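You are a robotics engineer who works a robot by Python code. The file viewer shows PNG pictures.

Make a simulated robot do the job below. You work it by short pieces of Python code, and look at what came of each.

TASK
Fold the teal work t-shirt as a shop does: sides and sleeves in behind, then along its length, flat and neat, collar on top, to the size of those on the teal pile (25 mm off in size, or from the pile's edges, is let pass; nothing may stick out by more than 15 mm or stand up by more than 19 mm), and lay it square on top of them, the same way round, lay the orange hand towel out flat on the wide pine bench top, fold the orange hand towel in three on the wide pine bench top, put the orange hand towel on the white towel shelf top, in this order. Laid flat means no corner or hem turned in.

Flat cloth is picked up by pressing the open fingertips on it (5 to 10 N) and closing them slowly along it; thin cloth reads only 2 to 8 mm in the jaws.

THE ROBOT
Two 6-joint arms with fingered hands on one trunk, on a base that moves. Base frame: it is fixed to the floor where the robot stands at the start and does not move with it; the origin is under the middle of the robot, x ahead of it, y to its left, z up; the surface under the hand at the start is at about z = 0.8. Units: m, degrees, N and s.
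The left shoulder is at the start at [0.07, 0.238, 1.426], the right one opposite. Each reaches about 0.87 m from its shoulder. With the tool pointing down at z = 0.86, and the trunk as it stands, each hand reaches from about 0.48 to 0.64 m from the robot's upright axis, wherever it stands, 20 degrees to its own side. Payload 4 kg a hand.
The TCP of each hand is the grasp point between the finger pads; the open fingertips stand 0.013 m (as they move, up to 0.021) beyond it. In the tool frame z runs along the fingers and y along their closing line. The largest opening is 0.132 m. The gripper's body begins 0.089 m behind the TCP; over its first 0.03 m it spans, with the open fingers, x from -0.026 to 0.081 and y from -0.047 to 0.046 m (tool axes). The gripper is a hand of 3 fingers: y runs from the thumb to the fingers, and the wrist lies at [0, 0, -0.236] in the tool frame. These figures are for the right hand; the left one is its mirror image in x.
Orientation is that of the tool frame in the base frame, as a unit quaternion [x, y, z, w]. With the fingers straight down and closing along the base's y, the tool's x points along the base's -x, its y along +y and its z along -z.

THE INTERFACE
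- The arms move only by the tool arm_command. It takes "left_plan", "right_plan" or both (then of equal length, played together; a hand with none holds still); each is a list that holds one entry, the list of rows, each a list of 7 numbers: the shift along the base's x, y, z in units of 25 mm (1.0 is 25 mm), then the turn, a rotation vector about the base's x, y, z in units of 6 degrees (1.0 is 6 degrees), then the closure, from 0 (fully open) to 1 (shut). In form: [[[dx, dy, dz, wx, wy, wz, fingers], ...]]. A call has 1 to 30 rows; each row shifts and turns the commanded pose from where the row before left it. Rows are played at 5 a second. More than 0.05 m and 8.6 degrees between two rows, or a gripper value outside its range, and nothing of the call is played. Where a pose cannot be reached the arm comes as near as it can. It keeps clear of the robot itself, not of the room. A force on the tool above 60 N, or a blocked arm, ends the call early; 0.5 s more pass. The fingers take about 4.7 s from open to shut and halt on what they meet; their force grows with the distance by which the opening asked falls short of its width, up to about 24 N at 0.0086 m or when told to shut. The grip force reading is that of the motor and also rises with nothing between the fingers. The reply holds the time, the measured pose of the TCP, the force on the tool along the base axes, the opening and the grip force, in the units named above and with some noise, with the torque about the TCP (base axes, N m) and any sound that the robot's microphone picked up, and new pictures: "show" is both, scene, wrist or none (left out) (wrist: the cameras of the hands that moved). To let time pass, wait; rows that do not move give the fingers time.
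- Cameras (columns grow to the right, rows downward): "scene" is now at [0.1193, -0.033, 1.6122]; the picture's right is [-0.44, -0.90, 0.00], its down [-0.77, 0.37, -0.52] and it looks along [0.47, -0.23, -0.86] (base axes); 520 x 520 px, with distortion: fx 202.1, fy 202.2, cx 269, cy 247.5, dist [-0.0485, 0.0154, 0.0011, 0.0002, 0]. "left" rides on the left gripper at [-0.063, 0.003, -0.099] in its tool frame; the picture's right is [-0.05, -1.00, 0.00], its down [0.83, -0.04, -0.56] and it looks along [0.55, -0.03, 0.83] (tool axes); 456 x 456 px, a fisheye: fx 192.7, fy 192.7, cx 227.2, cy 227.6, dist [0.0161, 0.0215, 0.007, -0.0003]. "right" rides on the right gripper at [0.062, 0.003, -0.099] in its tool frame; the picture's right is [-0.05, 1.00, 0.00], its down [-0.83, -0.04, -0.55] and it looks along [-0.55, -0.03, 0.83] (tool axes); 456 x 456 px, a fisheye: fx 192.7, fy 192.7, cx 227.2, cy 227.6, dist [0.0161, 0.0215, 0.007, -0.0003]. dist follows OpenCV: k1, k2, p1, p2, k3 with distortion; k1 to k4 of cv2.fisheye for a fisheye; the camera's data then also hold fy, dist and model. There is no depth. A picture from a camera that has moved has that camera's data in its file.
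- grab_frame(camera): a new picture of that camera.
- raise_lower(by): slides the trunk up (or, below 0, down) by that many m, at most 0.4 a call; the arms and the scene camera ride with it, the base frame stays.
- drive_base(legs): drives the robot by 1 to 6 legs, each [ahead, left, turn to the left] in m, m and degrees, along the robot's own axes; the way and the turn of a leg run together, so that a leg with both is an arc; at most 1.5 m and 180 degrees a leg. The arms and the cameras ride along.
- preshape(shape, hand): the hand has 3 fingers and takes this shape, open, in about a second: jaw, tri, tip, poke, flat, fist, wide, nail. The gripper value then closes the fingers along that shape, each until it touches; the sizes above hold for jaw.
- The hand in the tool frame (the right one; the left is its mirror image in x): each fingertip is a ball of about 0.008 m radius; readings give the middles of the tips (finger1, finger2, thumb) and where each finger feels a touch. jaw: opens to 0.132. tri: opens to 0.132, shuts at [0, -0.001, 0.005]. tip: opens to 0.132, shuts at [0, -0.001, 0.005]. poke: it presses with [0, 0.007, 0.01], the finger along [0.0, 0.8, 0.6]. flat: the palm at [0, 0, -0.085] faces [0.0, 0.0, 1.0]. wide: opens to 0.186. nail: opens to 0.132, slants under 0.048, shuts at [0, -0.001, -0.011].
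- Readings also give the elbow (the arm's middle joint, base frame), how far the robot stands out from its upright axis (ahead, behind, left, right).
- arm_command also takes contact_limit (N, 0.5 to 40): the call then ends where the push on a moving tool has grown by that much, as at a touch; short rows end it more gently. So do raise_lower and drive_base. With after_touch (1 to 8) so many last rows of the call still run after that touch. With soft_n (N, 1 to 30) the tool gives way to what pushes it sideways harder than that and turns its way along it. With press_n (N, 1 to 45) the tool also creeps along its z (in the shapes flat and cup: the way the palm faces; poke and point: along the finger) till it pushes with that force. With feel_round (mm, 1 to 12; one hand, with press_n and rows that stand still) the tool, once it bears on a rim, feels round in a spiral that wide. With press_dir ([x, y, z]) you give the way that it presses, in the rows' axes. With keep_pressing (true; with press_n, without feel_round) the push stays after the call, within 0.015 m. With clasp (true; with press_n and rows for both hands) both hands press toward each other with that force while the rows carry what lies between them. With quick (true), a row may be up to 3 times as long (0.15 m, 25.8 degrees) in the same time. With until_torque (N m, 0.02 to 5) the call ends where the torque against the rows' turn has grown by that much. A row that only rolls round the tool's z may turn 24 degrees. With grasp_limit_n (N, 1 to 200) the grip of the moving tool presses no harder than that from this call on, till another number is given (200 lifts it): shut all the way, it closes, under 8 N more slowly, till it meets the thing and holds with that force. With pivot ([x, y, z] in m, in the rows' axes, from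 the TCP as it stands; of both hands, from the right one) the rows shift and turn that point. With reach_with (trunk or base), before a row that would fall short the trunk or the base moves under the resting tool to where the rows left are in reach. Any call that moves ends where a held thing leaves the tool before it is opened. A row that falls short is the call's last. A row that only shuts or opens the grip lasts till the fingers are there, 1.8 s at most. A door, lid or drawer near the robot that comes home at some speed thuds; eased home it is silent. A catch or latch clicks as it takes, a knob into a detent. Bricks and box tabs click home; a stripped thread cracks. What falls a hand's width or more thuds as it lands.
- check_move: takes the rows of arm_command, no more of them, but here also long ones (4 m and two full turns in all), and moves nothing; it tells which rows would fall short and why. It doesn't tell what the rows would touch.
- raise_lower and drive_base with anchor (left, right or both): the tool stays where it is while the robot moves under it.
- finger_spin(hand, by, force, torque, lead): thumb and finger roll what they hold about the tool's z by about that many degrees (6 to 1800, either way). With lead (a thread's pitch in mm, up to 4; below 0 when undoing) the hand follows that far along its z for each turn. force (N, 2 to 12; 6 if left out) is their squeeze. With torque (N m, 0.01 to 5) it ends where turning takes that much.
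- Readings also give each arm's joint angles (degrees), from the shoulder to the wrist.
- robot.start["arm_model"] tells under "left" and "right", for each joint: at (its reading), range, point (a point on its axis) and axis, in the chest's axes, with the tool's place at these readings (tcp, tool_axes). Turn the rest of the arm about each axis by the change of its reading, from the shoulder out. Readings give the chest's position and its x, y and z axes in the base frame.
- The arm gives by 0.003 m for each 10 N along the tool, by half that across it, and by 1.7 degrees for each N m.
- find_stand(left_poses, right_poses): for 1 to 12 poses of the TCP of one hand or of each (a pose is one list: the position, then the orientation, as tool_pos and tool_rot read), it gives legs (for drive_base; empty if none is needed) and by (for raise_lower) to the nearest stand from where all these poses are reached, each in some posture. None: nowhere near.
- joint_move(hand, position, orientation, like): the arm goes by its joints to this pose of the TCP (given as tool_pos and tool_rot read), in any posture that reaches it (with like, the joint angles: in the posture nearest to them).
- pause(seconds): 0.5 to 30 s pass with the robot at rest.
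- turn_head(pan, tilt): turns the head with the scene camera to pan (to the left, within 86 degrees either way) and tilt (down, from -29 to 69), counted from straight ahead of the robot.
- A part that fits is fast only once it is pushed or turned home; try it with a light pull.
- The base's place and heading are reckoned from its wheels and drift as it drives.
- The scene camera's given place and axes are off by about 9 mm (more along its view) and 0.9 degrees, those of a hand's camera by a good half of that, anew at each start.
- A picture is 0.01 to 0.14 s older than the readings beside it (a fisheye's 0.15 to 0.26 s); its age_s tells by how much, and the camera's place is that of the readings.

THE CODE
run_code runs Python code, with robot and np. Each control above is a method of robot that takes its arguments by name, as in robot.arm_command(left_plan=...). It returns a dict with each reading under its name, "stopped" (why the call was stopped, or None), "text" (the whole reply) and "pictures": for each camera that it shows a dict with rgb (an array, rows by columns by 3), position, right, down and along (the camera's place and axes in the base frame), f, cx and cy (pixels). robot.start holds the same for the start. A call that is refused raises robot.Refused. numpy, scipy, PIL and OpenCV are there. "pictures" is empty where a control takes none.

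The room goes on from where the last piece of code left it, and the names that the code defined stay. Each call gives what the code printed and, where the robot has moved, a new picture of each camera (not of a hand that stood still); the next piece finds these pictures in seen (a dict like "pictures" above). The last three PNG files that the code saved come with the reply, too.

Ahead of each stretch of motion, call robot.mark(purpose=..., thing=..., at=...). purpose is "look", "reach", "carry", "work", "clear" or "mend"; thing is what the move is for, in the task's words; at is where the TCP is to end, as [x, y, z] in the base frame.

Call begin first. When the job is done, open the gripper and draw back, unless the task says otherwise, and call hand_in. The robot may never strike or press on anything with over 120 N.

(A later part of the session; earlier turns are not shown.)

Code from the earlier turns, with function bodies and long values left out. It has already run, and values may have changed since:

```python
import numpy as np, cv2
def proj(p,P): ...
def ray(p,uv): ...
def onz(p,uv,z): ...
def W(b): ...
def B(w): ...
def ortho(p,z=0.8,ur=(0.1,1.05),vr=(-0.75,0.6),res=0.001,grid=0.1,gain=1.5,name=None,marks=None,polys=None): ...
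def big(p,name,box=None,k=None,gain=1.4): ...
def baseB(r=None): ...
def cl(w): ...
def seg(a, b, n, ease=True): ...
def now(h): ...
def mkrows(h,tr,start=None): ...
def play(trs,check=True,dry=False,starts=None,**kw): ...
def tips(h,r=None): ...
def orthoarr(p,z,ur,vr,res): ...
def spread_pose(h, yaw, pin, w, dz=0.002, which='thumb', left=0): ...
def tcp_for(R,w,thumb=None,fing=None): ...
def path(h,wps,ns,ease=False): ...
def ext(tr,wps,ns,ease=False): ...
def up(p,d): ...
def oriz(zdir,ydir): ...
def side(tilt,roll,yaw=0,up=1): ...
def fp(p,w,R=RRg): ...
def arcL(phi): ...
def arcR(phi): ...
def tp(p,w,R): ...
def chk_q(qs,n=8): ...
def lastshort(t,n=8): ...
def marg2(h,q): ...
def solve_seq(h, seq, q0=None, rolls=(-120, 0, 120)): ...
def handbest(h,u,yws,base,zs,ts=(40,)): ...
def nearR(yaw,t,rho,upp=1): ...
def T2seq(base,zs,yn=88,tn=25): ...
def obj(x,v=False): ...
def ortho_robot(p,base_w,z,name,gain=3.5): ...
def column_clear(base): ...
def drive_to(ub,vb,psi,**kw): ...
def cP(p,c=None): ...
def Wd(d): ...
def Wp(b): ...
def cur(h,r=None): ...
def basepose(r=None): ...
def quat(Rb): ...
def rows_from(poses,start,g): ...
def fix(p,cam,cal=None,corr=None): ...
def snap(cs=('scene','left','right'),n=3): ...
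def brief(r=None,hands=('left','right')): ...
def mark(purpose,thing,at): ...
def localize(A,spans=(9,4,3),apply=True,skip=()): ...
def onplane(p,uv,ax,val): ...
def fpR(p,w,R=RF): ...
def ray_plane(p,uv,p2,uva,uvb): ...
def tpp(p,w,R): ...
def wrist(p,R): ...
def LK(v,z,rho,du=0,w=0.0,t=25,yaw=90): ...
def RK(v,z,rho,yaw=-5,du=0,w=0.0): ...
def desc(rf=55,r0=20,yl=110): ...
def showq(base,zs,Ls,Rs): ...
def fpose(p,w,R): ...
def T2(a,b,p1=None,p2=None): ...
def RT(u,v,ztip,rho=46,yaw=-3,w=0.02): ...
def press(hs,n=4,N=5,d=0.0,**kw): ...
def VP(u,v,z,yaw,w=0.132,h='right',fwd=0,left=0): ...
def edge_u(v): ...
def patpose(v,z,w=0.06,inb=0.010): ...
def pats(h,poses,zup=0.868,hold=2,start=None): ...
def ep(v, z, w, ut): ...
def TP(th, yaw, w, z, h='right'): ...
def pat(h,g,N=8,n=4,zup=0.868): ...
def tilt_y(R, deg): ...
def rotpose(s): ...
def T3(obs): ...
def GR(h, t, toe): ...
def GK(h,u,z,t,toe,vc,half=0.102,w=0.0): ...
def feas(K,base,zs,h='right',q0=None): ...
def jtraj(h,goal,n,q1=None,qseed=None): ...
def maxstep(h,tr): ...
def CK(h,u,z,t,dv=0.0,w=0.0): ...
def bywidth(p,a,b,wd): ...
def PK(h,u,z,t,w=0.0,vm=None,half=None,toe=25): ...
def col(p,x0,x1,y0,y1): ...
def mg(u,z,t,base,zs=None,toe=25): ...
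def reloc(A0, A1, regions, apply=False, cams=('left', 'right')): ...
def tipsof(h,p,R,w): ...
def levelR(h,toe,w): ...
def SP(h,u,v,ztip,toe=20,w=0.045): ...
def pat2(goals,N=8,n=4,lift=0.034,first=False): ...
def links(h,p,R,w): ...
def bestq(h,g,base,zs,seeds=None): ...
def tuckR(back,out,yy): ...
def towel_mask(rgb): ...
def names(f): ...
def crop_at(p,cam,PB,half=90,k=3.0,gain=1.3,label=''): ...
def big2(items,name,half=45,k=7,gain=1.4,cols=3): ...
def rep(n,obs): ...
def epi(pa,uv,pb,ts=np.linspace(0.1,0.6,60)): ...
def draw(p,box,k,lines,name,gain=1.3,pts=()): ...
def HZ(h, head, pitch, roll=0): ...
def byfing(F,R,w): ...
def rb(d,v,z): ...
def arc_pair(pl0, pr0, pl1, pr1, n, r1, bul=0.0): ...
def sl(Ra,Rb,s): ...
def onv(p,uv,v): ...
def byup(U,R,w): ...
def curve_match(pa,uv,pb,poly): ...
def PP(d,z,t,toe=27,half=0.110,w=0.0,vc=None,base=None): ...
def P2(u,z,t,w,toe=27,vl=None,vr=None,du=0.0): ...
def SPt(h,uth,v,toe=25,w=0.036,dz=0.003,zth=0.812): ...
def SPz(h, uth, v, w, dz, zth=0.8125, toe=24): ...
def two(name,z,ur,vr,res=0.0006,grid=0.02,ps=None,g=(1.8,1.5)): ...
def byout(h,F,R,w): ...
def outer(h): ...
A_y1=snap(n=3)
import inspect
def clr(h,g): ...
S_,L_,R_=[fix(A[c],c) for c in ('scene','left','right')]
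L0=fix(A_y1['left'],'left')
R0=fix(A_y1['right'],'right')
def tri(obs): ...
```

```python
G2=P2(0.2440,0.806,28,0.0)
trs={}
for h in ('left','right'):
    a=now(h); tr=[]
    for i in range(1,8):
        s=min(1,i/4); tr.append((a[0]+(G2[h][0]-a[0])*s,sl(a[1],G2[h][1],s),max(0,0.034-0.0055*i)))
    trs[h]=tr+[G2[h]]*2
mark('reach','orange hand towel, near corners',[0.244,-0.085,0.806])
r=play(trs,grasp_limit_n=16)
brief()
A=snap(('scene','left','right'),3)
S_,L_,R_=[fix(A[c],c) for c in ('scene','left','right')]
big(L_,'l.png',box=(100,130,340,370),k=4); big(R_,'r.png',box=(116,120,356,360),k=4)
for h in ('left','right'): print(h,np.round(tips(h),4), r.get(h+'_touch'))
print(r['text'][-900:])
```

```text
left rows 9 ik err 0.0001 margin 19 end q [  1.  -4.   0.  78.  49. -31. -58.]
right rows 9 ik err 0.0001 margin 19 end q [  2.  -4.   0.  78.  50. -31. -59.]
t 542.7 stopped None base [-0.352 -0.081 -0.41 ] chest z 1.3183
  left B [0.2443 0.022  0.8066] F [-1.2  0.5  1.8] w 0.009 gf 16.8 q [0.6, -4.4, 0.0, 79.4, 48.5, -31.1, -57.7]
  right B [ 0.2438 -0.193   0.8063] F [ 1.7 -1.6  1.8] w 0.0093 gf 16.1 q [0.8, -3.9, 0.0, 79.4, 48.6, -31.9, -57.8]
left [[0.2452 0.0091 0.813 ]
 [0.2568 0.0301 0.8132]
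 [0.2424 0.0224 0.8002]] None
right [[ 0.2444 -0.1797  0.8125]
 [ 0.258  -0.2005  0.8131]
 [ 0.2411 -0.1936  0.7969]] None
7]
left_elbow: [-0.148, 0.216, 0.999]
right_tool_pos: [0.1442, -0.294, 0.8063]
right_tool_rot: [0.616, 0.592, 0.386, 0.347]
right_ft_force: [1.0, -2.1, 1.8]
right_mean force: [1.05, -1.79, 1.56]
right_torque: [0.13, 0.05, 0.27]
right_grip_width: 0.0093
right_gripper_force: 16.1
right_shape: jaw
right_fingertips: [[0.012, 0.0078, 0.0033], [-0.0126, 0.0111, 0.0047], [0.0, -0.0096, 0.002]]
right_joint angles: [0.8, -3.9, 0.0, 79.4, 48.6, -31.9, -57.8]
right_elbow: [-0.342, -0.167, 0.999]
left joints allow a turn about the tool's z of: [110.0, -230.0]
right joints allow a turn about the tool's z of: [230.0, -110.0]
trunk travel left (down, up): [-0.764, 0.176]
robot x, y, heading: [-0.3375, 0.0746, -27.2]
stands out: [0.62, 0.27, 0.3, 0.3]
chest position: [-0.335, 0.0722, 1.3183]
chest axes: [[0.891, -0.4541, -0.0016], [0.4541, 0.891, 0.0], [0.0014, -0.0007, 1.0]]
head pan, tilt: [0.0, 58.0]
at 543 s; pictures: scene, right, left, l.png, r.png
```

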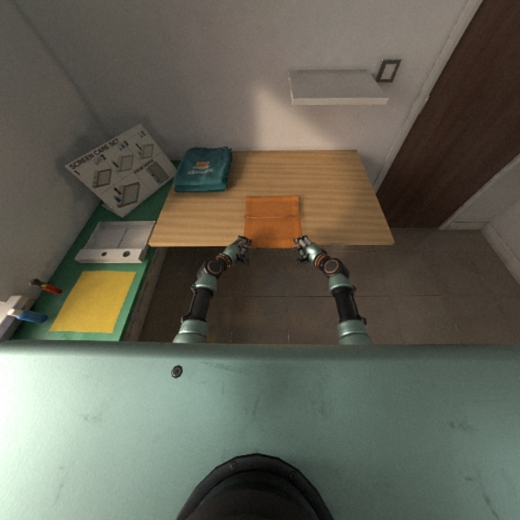

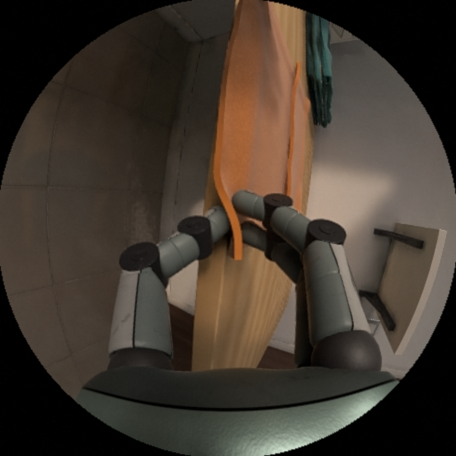

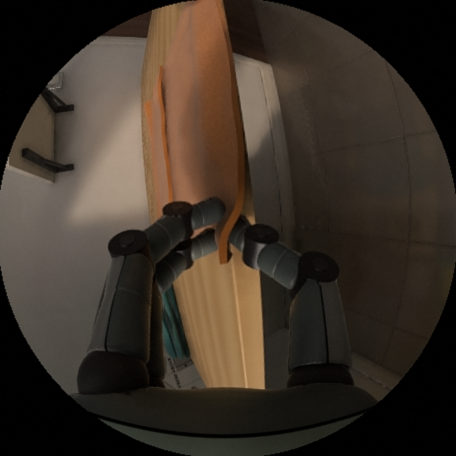

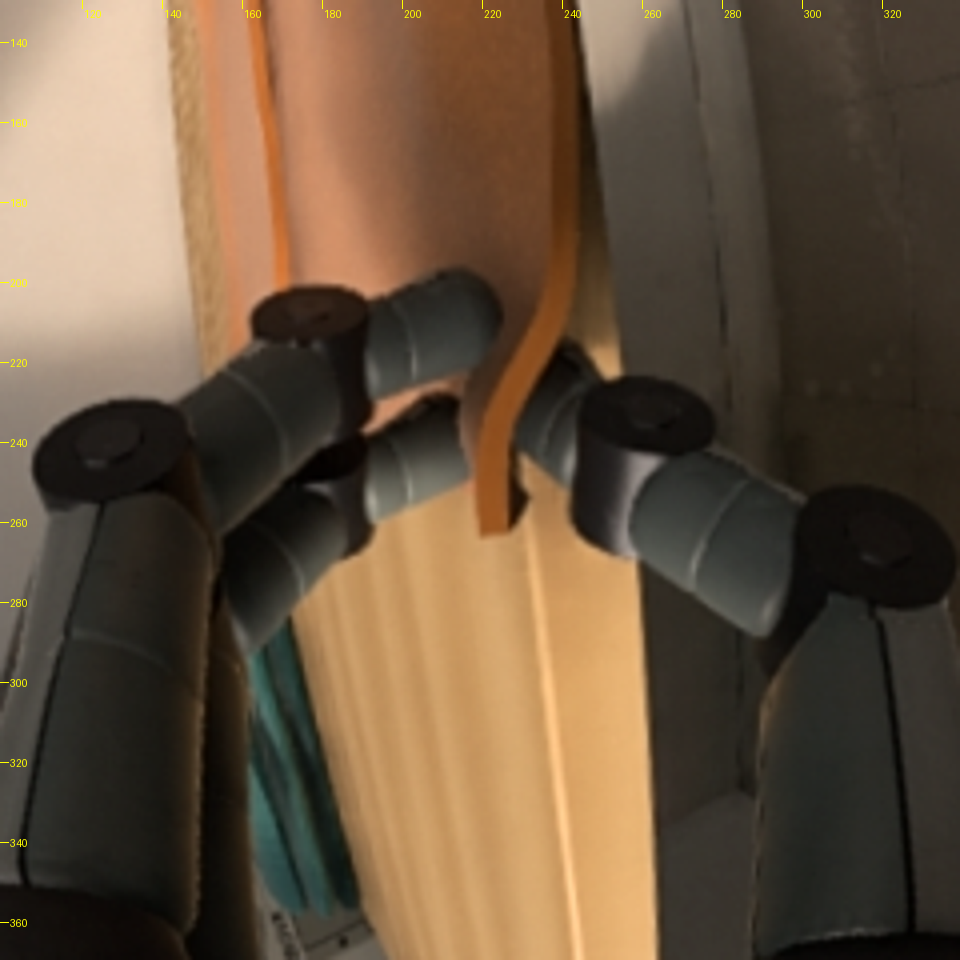

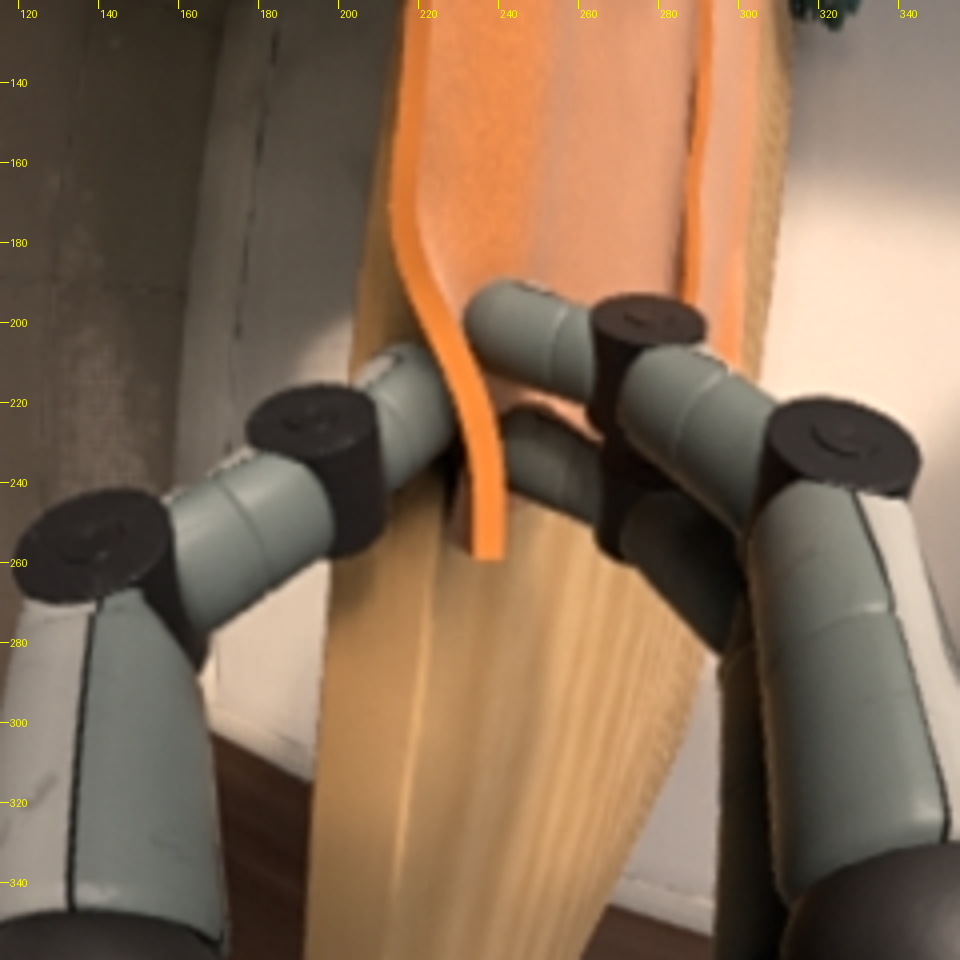

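```python
bb=baseB()
for toe in (27,30):
  for (d,z,t) in [(0.667,0.879,62),(0.675,0.885,65),(0.52,0.879,62),(0.51,0.879,62),(0.53,0.879,62),(0.56,0.845,85),(0.595,0.82,98),(0.585,0.82,102),(0.61,0.82,92)]:
    g=PP(d,z,t,toe,0.1075,0.0,vc=-0.0855)
    o=[bestq(h,g[h],bb,1.3183) for h in g]
    plans={h+'_plan':[mkrows(h,seg(now(h),g[h],6,False))] for h in g}
    try:
        c=robot.check_move(**plans); txt=c['text'][:160].replace('\n',' | ')
    except Exception as e: txt=str(e)[:160]
    print(toe,d,z,t,o[0],o[1][0],txt)
```

```text
27 0.667 0.879 62 (25, [30.0, -4.0, 0.0, 67.0, 22.0, -73.0, -16.0]) 26 every row is in reach | left fingertips at the last pose, as now bent (base frame): [[0.302, -0.148, 0.884], [0.32, -0.134, 0.878], [0.3, -0.131, 0.875]] | right fi
27 0.675 0.885 65 (28, [34.0, -3.0, 0.0, 63.0, 22.0, -75.0, -15.0]) 29 every row is in reach | left fingertips at the last pose, as now bent (base frame): [[0.309, -0.152, 0.89], [0.327, -0.137, 0.883], [0.307, -0.135, 0.881]] | right 
27 0.52 0.879 62 (6, [3.0, -7.0, 0.0, 105.0, 19.0, -83.0, -14.0]) 8 every row is in reach | left fingertips at the last pose, as now bent (base frame): [[0.17, -0.081, 0.884], [0.189, -0.067, 0.878], [0.168, -0.065, 0.875]] | right 
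27 0.51 0.879 62 (5, [1.0, -7.0, 0.0, 107.0, 19.0, -84.0, -15.0]) 7 every row is in reach | left fingertips at the last pose, as now bent (base frame): [[0.161, -0.077, 0.884], [0.18, -0.063, 0.878], [0.159, -0.06, 0.875]] | right f
27 0.53 0.879 62 (6, [5.0, -6.0, 0.0, 103.0, 19.0, -83.0, -14.0]) 9 every row is in reach | left fingertips at the last pose, as now bent (base frame): [[0.179, -0.086, 0.884], [0.198, -0.072, 0.878], [0.177, -0.069, 0.875]] | right
27 0.56 0.845 85 (21, [25.0, -4.0, 0.0, 73.0, 22.0, -94.0, -6.0]) 21 every row is in reach | left fingertips at the last pose, as now bent (base frame): [[0.207, -0.1, 0.848], [0.223, -0.084, 0.838], [0.202, -0.082, 0.843]] | right f
27 0.595 0.82 98 (12, [50.0, -3.0, 0.0, 26.0, 24.0, -85.0, -9.0]) 7 every row is in reach | left fingertips at the last pose, as now bent (base frame): [[0.239, -0.117, 0.821], [0.252, -0.1, 0.811], [0.233, -0.098, 0.819]] | right f
27 0.585 0.82 102 (0, [56.0, -3.0, 0.0, 14.0, 25.0, -83.0, -10.0]) -12 every row is in reach | left fingertips at the last pose, as now bent (base frame): [[0.231, -0.112, 0.821], [0.243, -0.095, 0.81], [0.225, -0.093, 0.82]] | right f
27 0.61 0.82 92 (20, [46.0, -3.0, 0.0, 34.0, 24.0, -84.0, -10.0]) 17 every row is in reach | left fingertips at the last pose, as now bent (base frame): [[0.253, -0.123, 0.822], [0.267, -0.107, 0.812], [0.247, -0.105, 0.819]] | right
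30 0.667 0.879 62 (30, [31.0, -2.0, 0.0, 66.0, 27.0, -73.0, -19.0]) 31 every row is in reach | left fingertips at the last pose, as now bent (base frame): [[0.301, -0.148, 0.885], [0.32, -0.134, 0.878], [0.3, -0.131, 0.875]] | right fi
30 0.675 0.885 65 (32, [35.0, -2.0, 0.0, 61.0, 27.0, -75.0, -18.0]) 33 every row is in reach | left fingertips at the last pose, as now bent (base frame): [[0.309, -0.151, 0.89], [0.327, -0.138, 0.883], [0.307, -0.135, 0.881]] | right 
30 0.52 0.879 62 (13, [4.0, -4.0, 0.0, 104.0, 24.0, -83.0, -15.0]) 15 every row is in reach | left fingertips at the last pose, as now bent (base frame): [[0.17, -0.081, 0.885], [0.189, -0.068, 0.878], [0.168, -0.065, 0.875]] | right 
30 0.51 0.879 62 (12, [2.0, -5.0, 0.0, 106.0, 24.0, -84.0, -15.0]) 14 every row is in reach | left fingertips at the last pose, as now bent (base frame): [[0.161, -0.077, 0.885], [0.18, -0.063, 0.878], [0.159, -0.06, 0.875]] | right f
30 0.53 0.879 62 (13, [6.0, -4.0, 0.0, 102.0, 24.0, -83.0, -15.0]) 15 every row is in reach | left fingertips at the last pose, as now bent (base frame): [[0.179, -0.086, 0.885], [0.198, -0.072, 0.878], [0.177, -0.069, 0.875]] | right
30 0.56 0.845 85 (21, [26.0, -3.0, 0.0, 72.0, 26.0, -94.0, -8.0]) 21 every row is in reach | left fingertips at the last pose, as now bent (base frame): [[0.207, -0.1, 0.849], [0.223, -0.085, 0.838], [0.202, -0.082, 0.843]] | right f
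30 0.595 0.82 98 (7, [52.0, -2.0, 0.0, 21.0, 27.0, -84.0, -12.0]) -3 every row is in reach | left fingertips at the last pose, as now bent (base frame): [[0.239, -0.116, 0.822], [0.252, -0.1, 0.81], [0.233, -0.098, 0.819]] | right fi
30 0.585 0.82 102 (-12, [57.0, -2.0, 0.0, 11.0, 28.0, -82.0, -13.0]) -14 every row is in reach | left fingertips at the last pose, as now bent (base frame): [[0.231, -0.112, 0.822], [0.243, -0.095, 0.809], [0.225, -0.093, 0.82]] | right 
30 0.61 0.82 92 (17, [47.0, -2.0, 0.0, 31.0, 27.0, -83.0, -13.0]) 13 every row is in reach | left fingertips at the last pose, as now bent (base frame): [[0.252, -0.123, 0.823], [0.267, -0.107, 0.811], [0.247, -0.105, 0.819]] | right
at 543 s; pictures: scene
```

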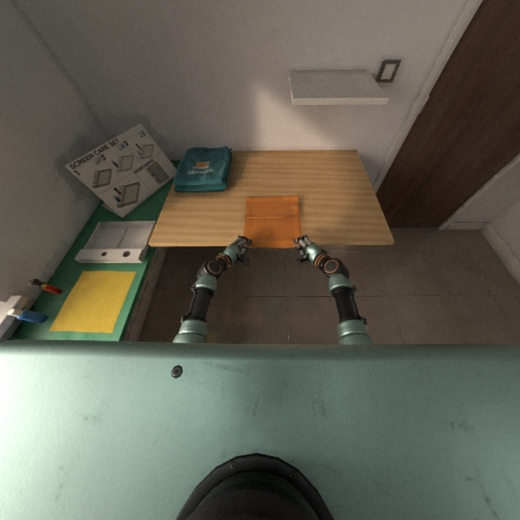

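```python
wp=[(0.2455,0.816,29),(0.252,0.828,33),(0.264,0.841,39),(0.280,0.855,46),(0.296,0.868,53),(0.310,0.878,59),(0.318,0.882,63)]
trs={h:[P2(u,z,t,0.0,27)[h] for u,z,t in wp] for h in ('left','right')}
mark('work','orange hand towel: fold the near third over',[0.318,-0.085,0.882])
r=play(trs)
brief()
A=snap(('scene','left','right'),3)
S_,L_,R_=[fix(A[c],c) for c in ('scene','left','right')]
big(L_,'l.png',k=2); big(R_,'r.png',k=2)
ortho(S_,z=0.804,ur=(0.12,0.7),vr=(-0.35,0.2),res=0.0006,grid=0.05,gain=1.5,name='s.png')
```

```text
left rows 7 ik err 0.0001 margin 18 end q [ 32.  -4.   0.  66.  22. -74. -16.]
right rows 7 ik err 0.0001 margin 19 end q [ 33.  -3.   0.  65.  23. -74. -17.]
t 544.6 stopped None base [-0.352 -0.081 -0.41 ] chest z 1.3182
  left B [0.3177 0.0216 0.881 ] F [-0.6  0.5 -1. ] w 0.0061 gf 15.9 q [30.4, -3.8, 0.0, 68.4, 22.3, -74.6, -15.7]
  right B [ 0.3181 -0.1929  0.8811] F [ 1.4 -1.  -0.8] w 0.009 gf 16.1 q [30.9, -3.4, 0.0, 67.8, 22.9, -74.7, -15.7]
at 545 s; pictures: scene, right, left, l.png, r.png, s.png
```

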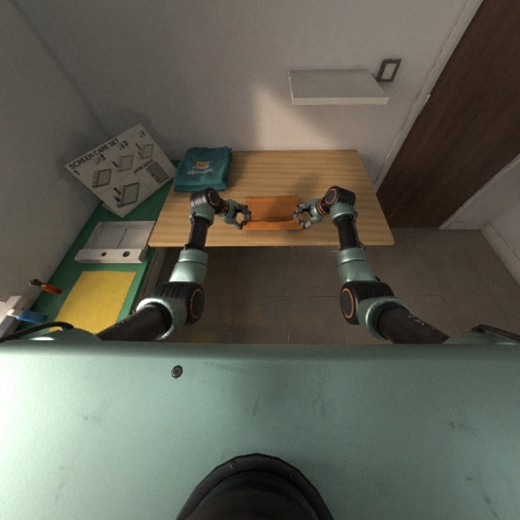

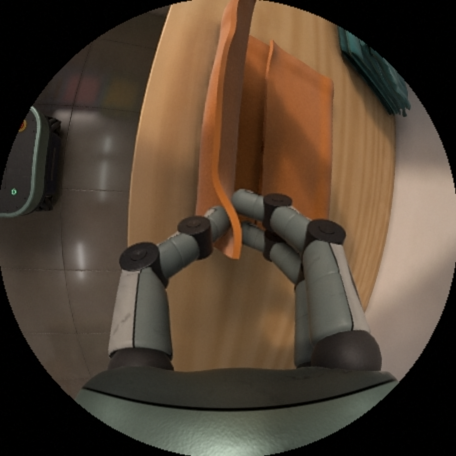

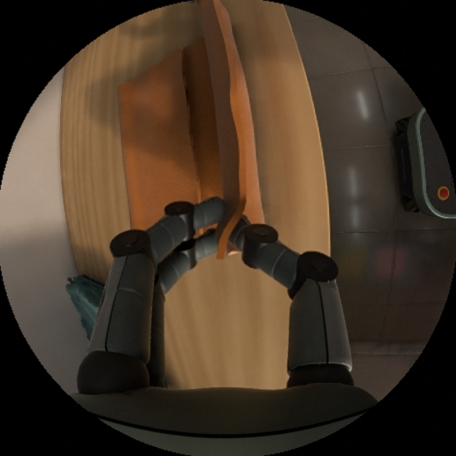

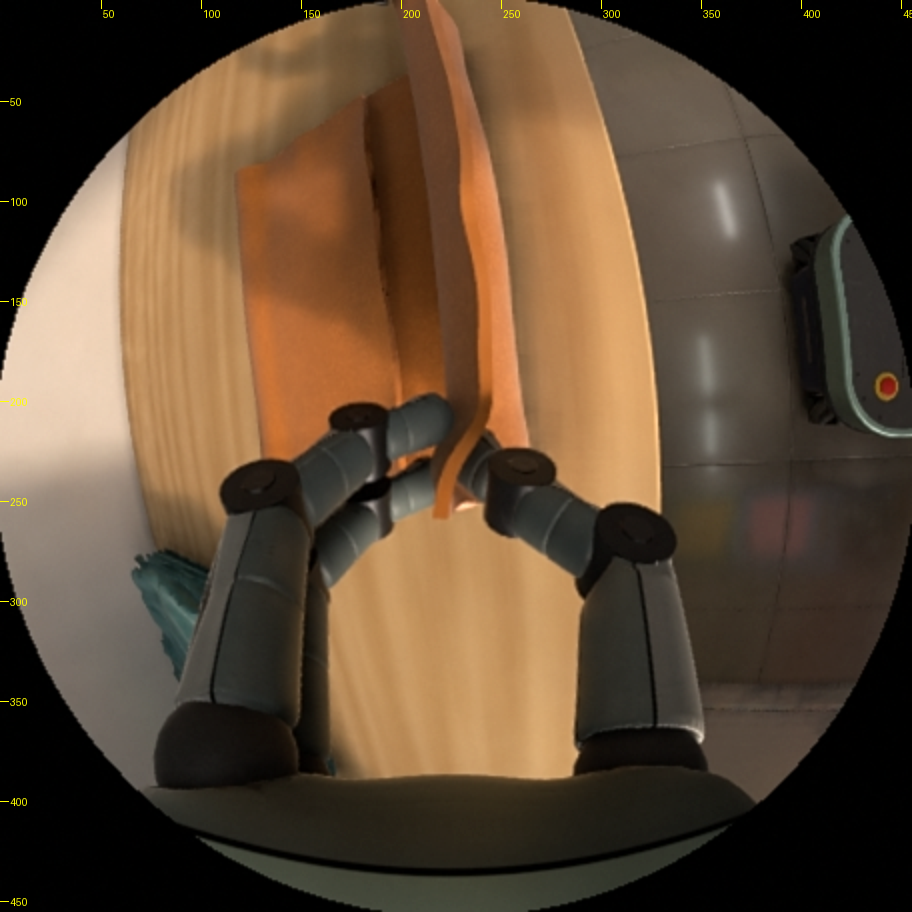

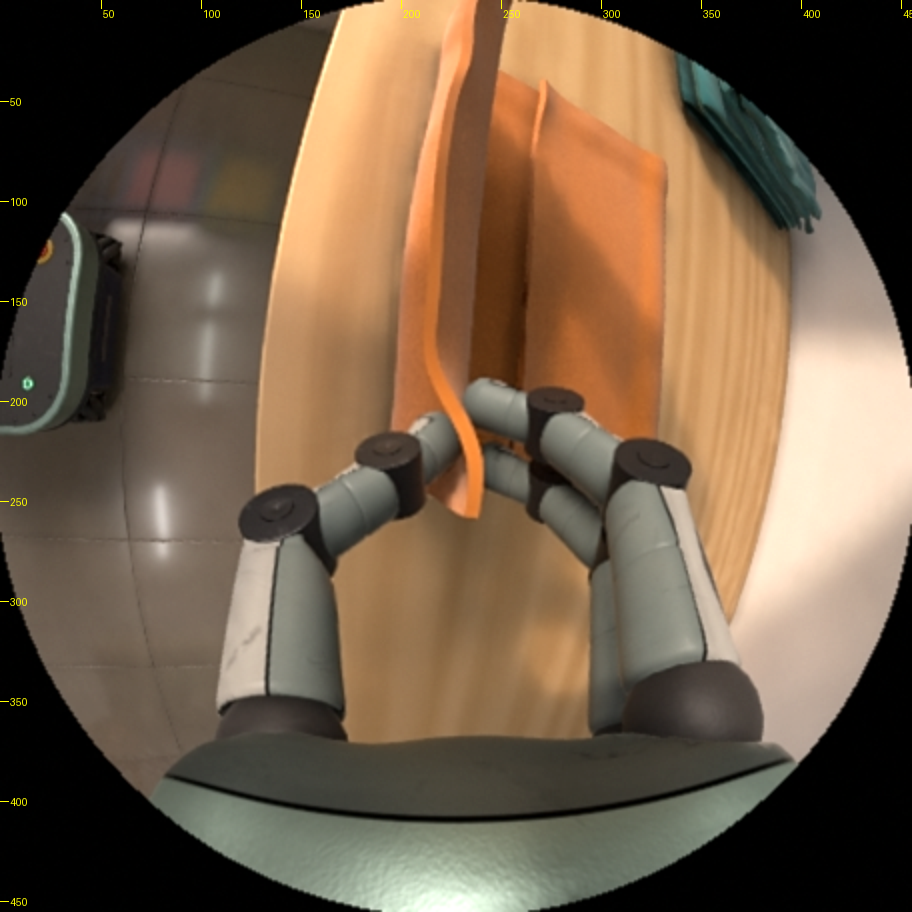

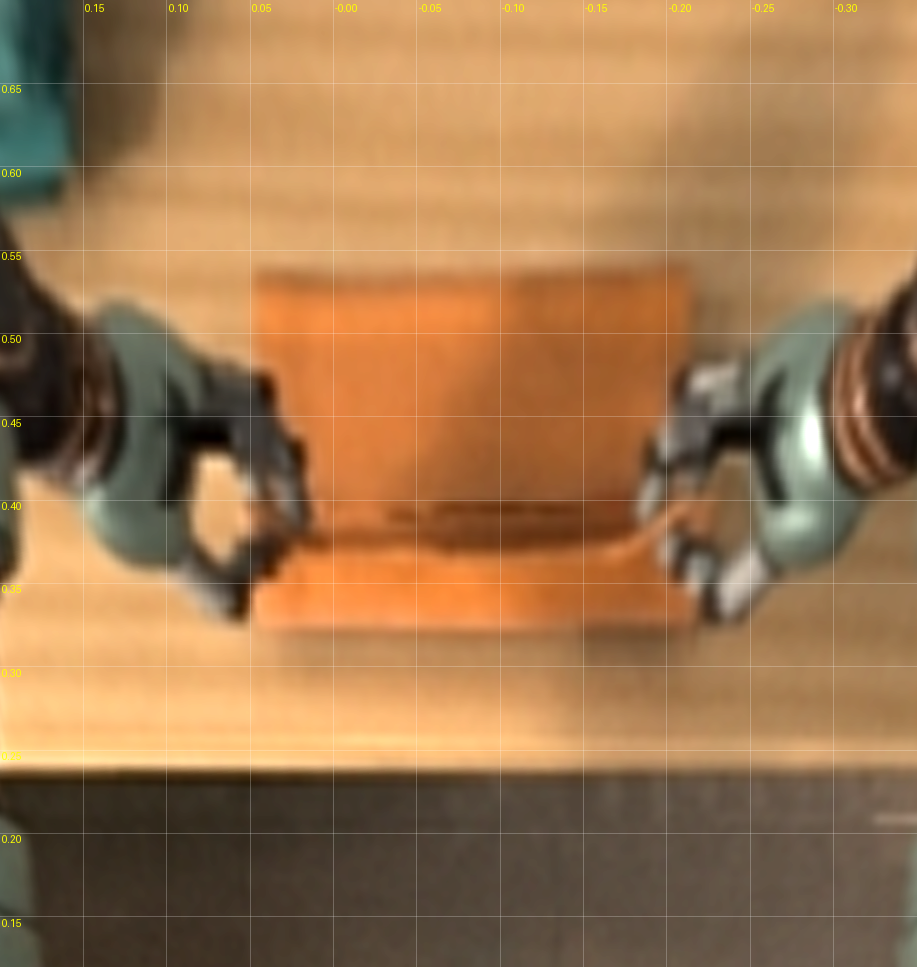

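```python
A_z1=A
two('t.png',0.809,(0.26,0.60),(-0.26,0.09),res=0.0005,grid=0.02)
print('inner hem L corner (right cam), R corner (left cam), far corners')
print(T3([(R_,(271.5,41)),(R0,(369,57))]),T3([(L_,(182.5,48.5)),(L0,(89,64))]))
print(T3([(R_,(332,80)),(R0,(389,100))]),T3([(L_,(118.5,85)),(L0,(62.5,102))]))
```

```text
inner hem L corner (right cam), R corner (left cam), far corners
(array([0.3849, 0.036 , 0.8184]), array([0.9, 0.9])) (array([ 0.3893, -0.2049,  0.8087]), array([0.2, 0.2]))
(array([0.5167, 0.0446, 0.8189]), array([0.2, 0.2])) (array([ 0.5194, -0.2149,  0.8201]), array([2., 2.]))
at 545 s; pictures: _t.png, t.png
```

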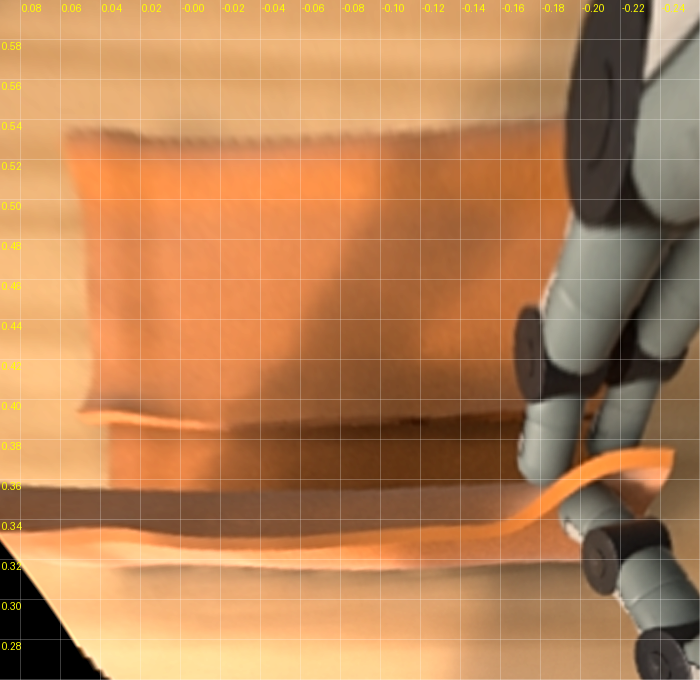

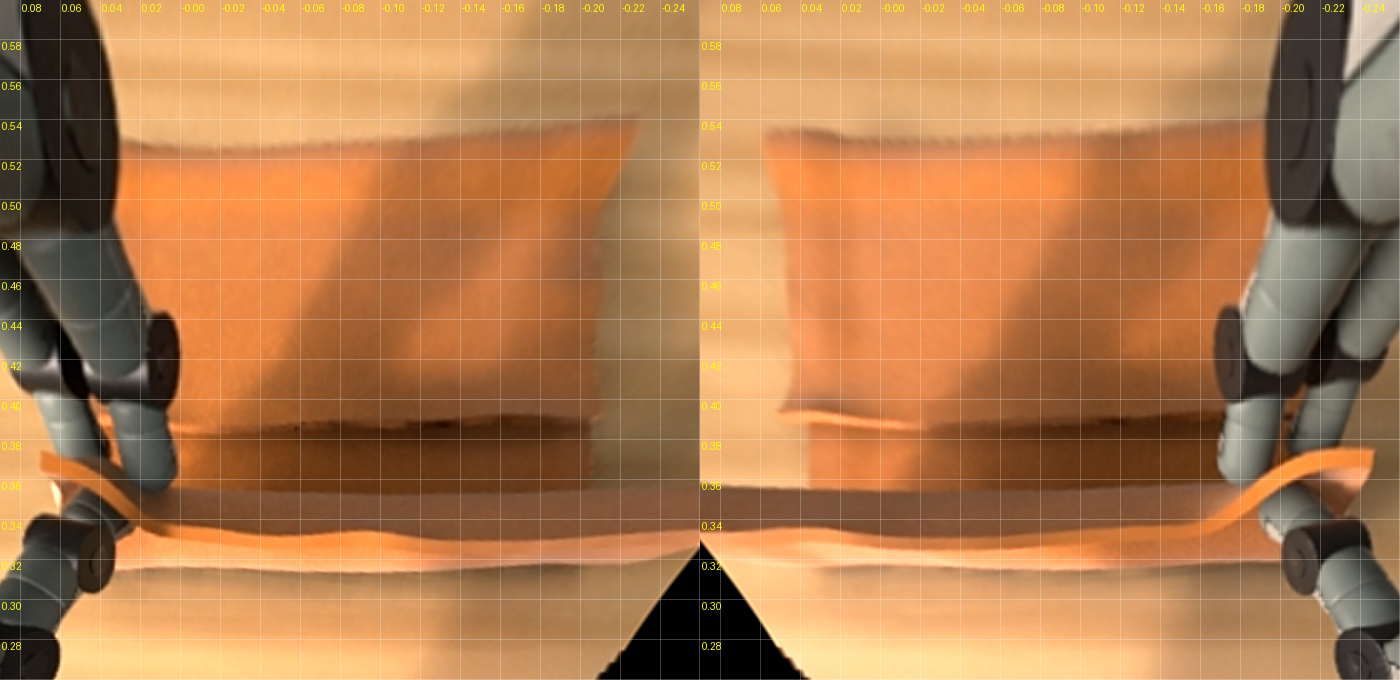

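```python
mark('work','orange hand towel: fold the near third over',[0.425,-0.085,0.882])
r=drive_to(-0.245,-0.081,-0.41)
brief()
pl,pr=cur('left')[0],cur('right')[0]
if r['stopped'] is None and abs((pl[1]+pr[1])/2+0.0855)<0.015 and pl[0]<0.44:
    r=drive_to(-0.097,-0.083,0.0,anchor='both'); brief()
A=snap(('scene','left','right'),3)
S_,L_,R_=[fix(A[c],c) for c in ('scene','left','right')]
big(L_,'l.png',k=2); big(R_,'r.png',k=2)
two('t.png',0.809,(0.22,0.60),(-0.26,0.09),res=0.0005,grid=0.02)
```

```text
leg [ 0.107  0.001 -0.   ]
None [-0.242 -0.082 -0.11 ]
t 546.8 stopped None base [-0.242 -0.082 -0.11 ] chest z 1.3182
  left B [0.4251 0.024  0.8817] F [-0.5  0.5 -0.8] w 0.0061 gf 15.9 q [30.5, -3.8, 0.0, 68.4, 22.3, -74.7, -15.6]
  right B [ 0.426  -0.1905  0.8819] F [ 1.2 -1.1 -0.2] w 0.009 gf 16.1 q [30.8, -3.4, 0.0, 67.8, 22.9, -74.6, -15.8]
leg [ 0.145 -0.001  0.11 ]
None [-0.098 -0.081 -0.11 ]
t 550.8 stopped None base [-0.098 -0.081 -0.11 ] chest z 1.3182
  left B [0.4288 0.0219 0.8815] F [-0.5  0.6 -1. ] w 0.0061 gf 16.3 q [4.0, -6.7, 0.0, 104.8, 19.0, -85.0, -14.1]
  right B [ 0.429  -0.1921  0.8815] F [ 1.2 -1.  -0.6] w 0.009 gf 15.8 q [4.3, -5.8, 0.0, 104.6, 20.1, -85.0, -13.7]
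at 551 s; pictures: scene, right, left, r.png, _t.png, t.png
```

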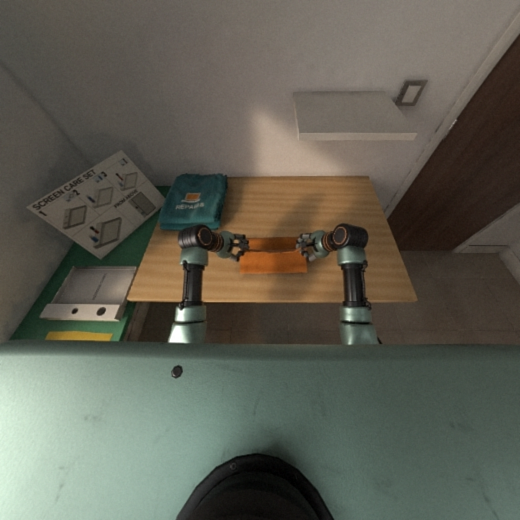

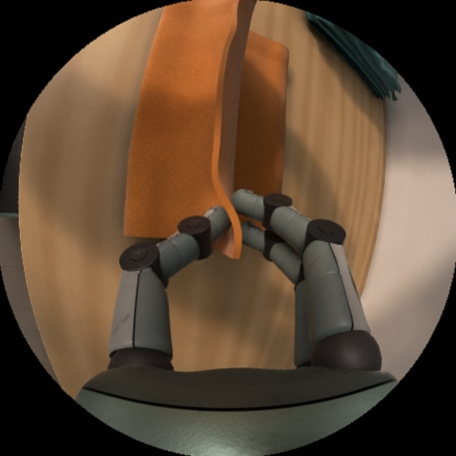

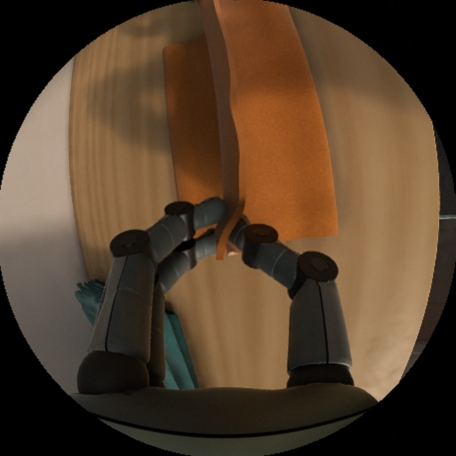

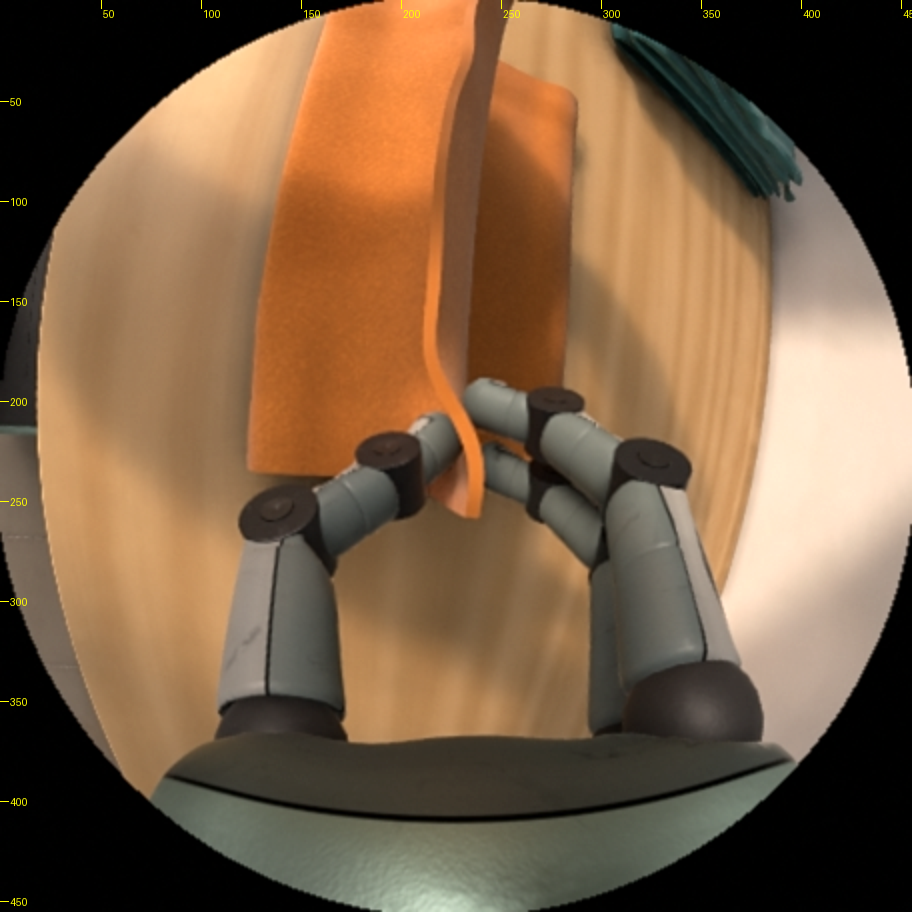

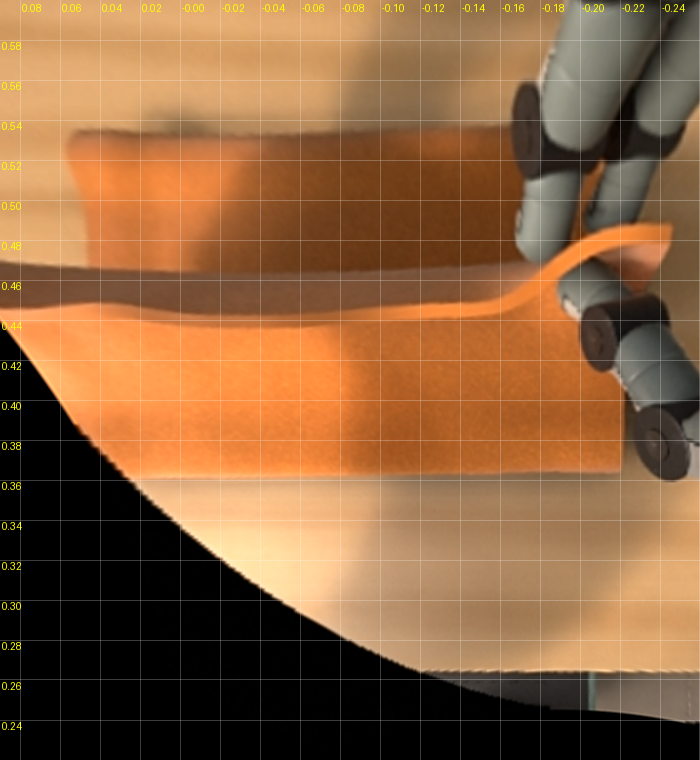

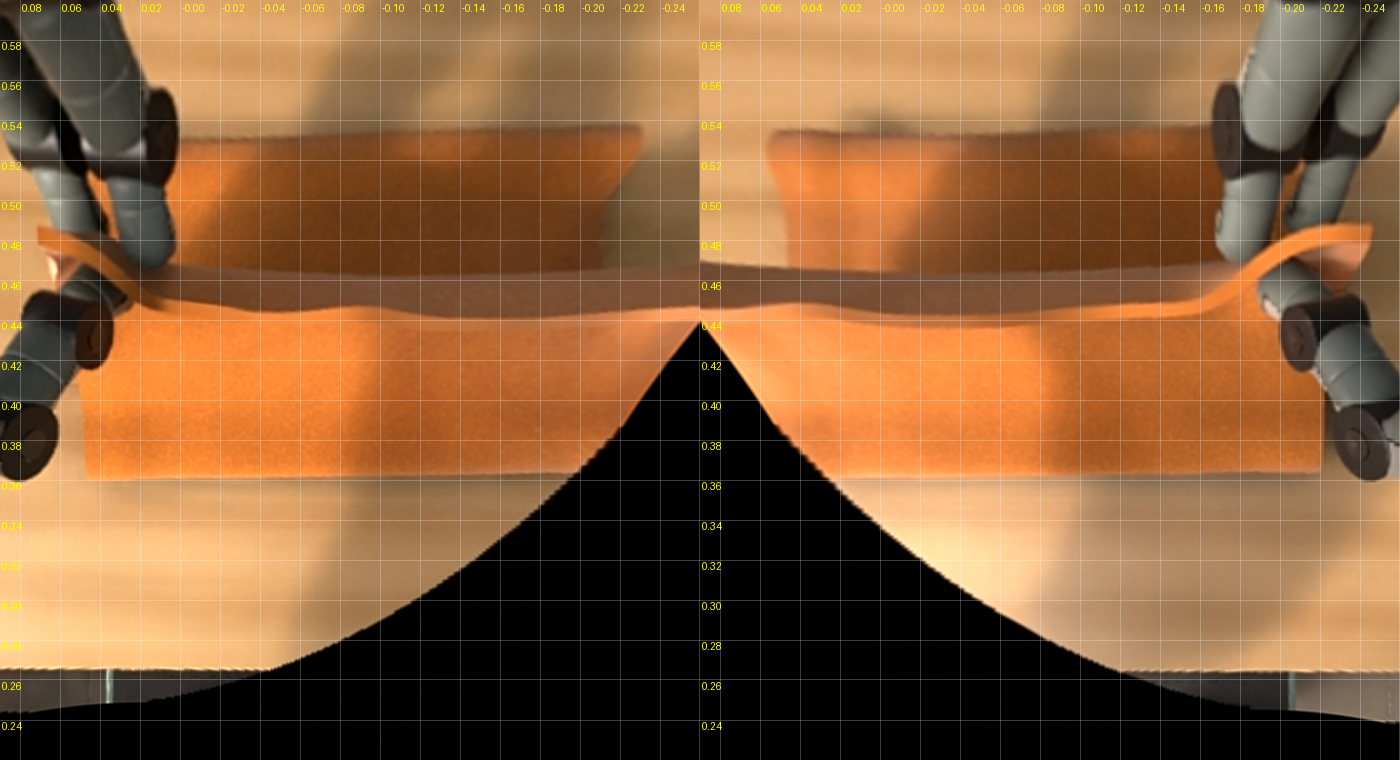

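```python
vL,vR=0.0230,-0.1935
wp=[(0.434,0.880,69),(0.441,0.875,76),(0.450,0.868,83),(0.461,0.859,89),(0.473,0.849,94),(0.484,0.841,97),(0.492,0.836,98)]
trs={h:[P2(u,z,t,0.0,27,du=-0.0015)[h] for u,z,t in wp] for h in ('left','right')}
mark('work','orange hand towel: fold the near third over',[0.492,-0.085,0.836])
r=play(trs)
brief()
A=snap(('scene','left','right'),3)
S_,L_,R_=[fix(A[c],c) for c in ('scene','left','right')]
big(L_,'l.png',k=2); big(R_,'r.png',k=2)
two('t.png',0.812,(0.30,0.62),(-0.26,0.09),res=0.0005,grid=0.02)
```

```text
left rows 7 ik err 0.0002 margin 16 end q [ 45.  -3.   0.  38.  23. -92.  -6.]
right rows 7 ik err 0.0002 margin 16 end q [ 47.  -2.   0.  35.  24. -91.  -7.]
t 553.1 stopped None base [-0.098 -0.081 -0.11 ] chest z 1.3182
  left B [0.4905 0.0228 0.8358] F [ 0.8  0.4 -0.6] w 0.0058 gf 15.9 q [42.2, -3.2, 0.0, 43.6, 23.1, -94.3, -5.3]
  right B [ 0.494  -0.1931  0.8357] F [ 1.1 -0.7 -1.2] w 0.0086 gf 16.2 q [43.6, -2.6, 0.0, 41.0, 23.9, -93.4, -6.2]
at 553 s; pictures: scene, right, left, r.png, _t.png, t.png
```

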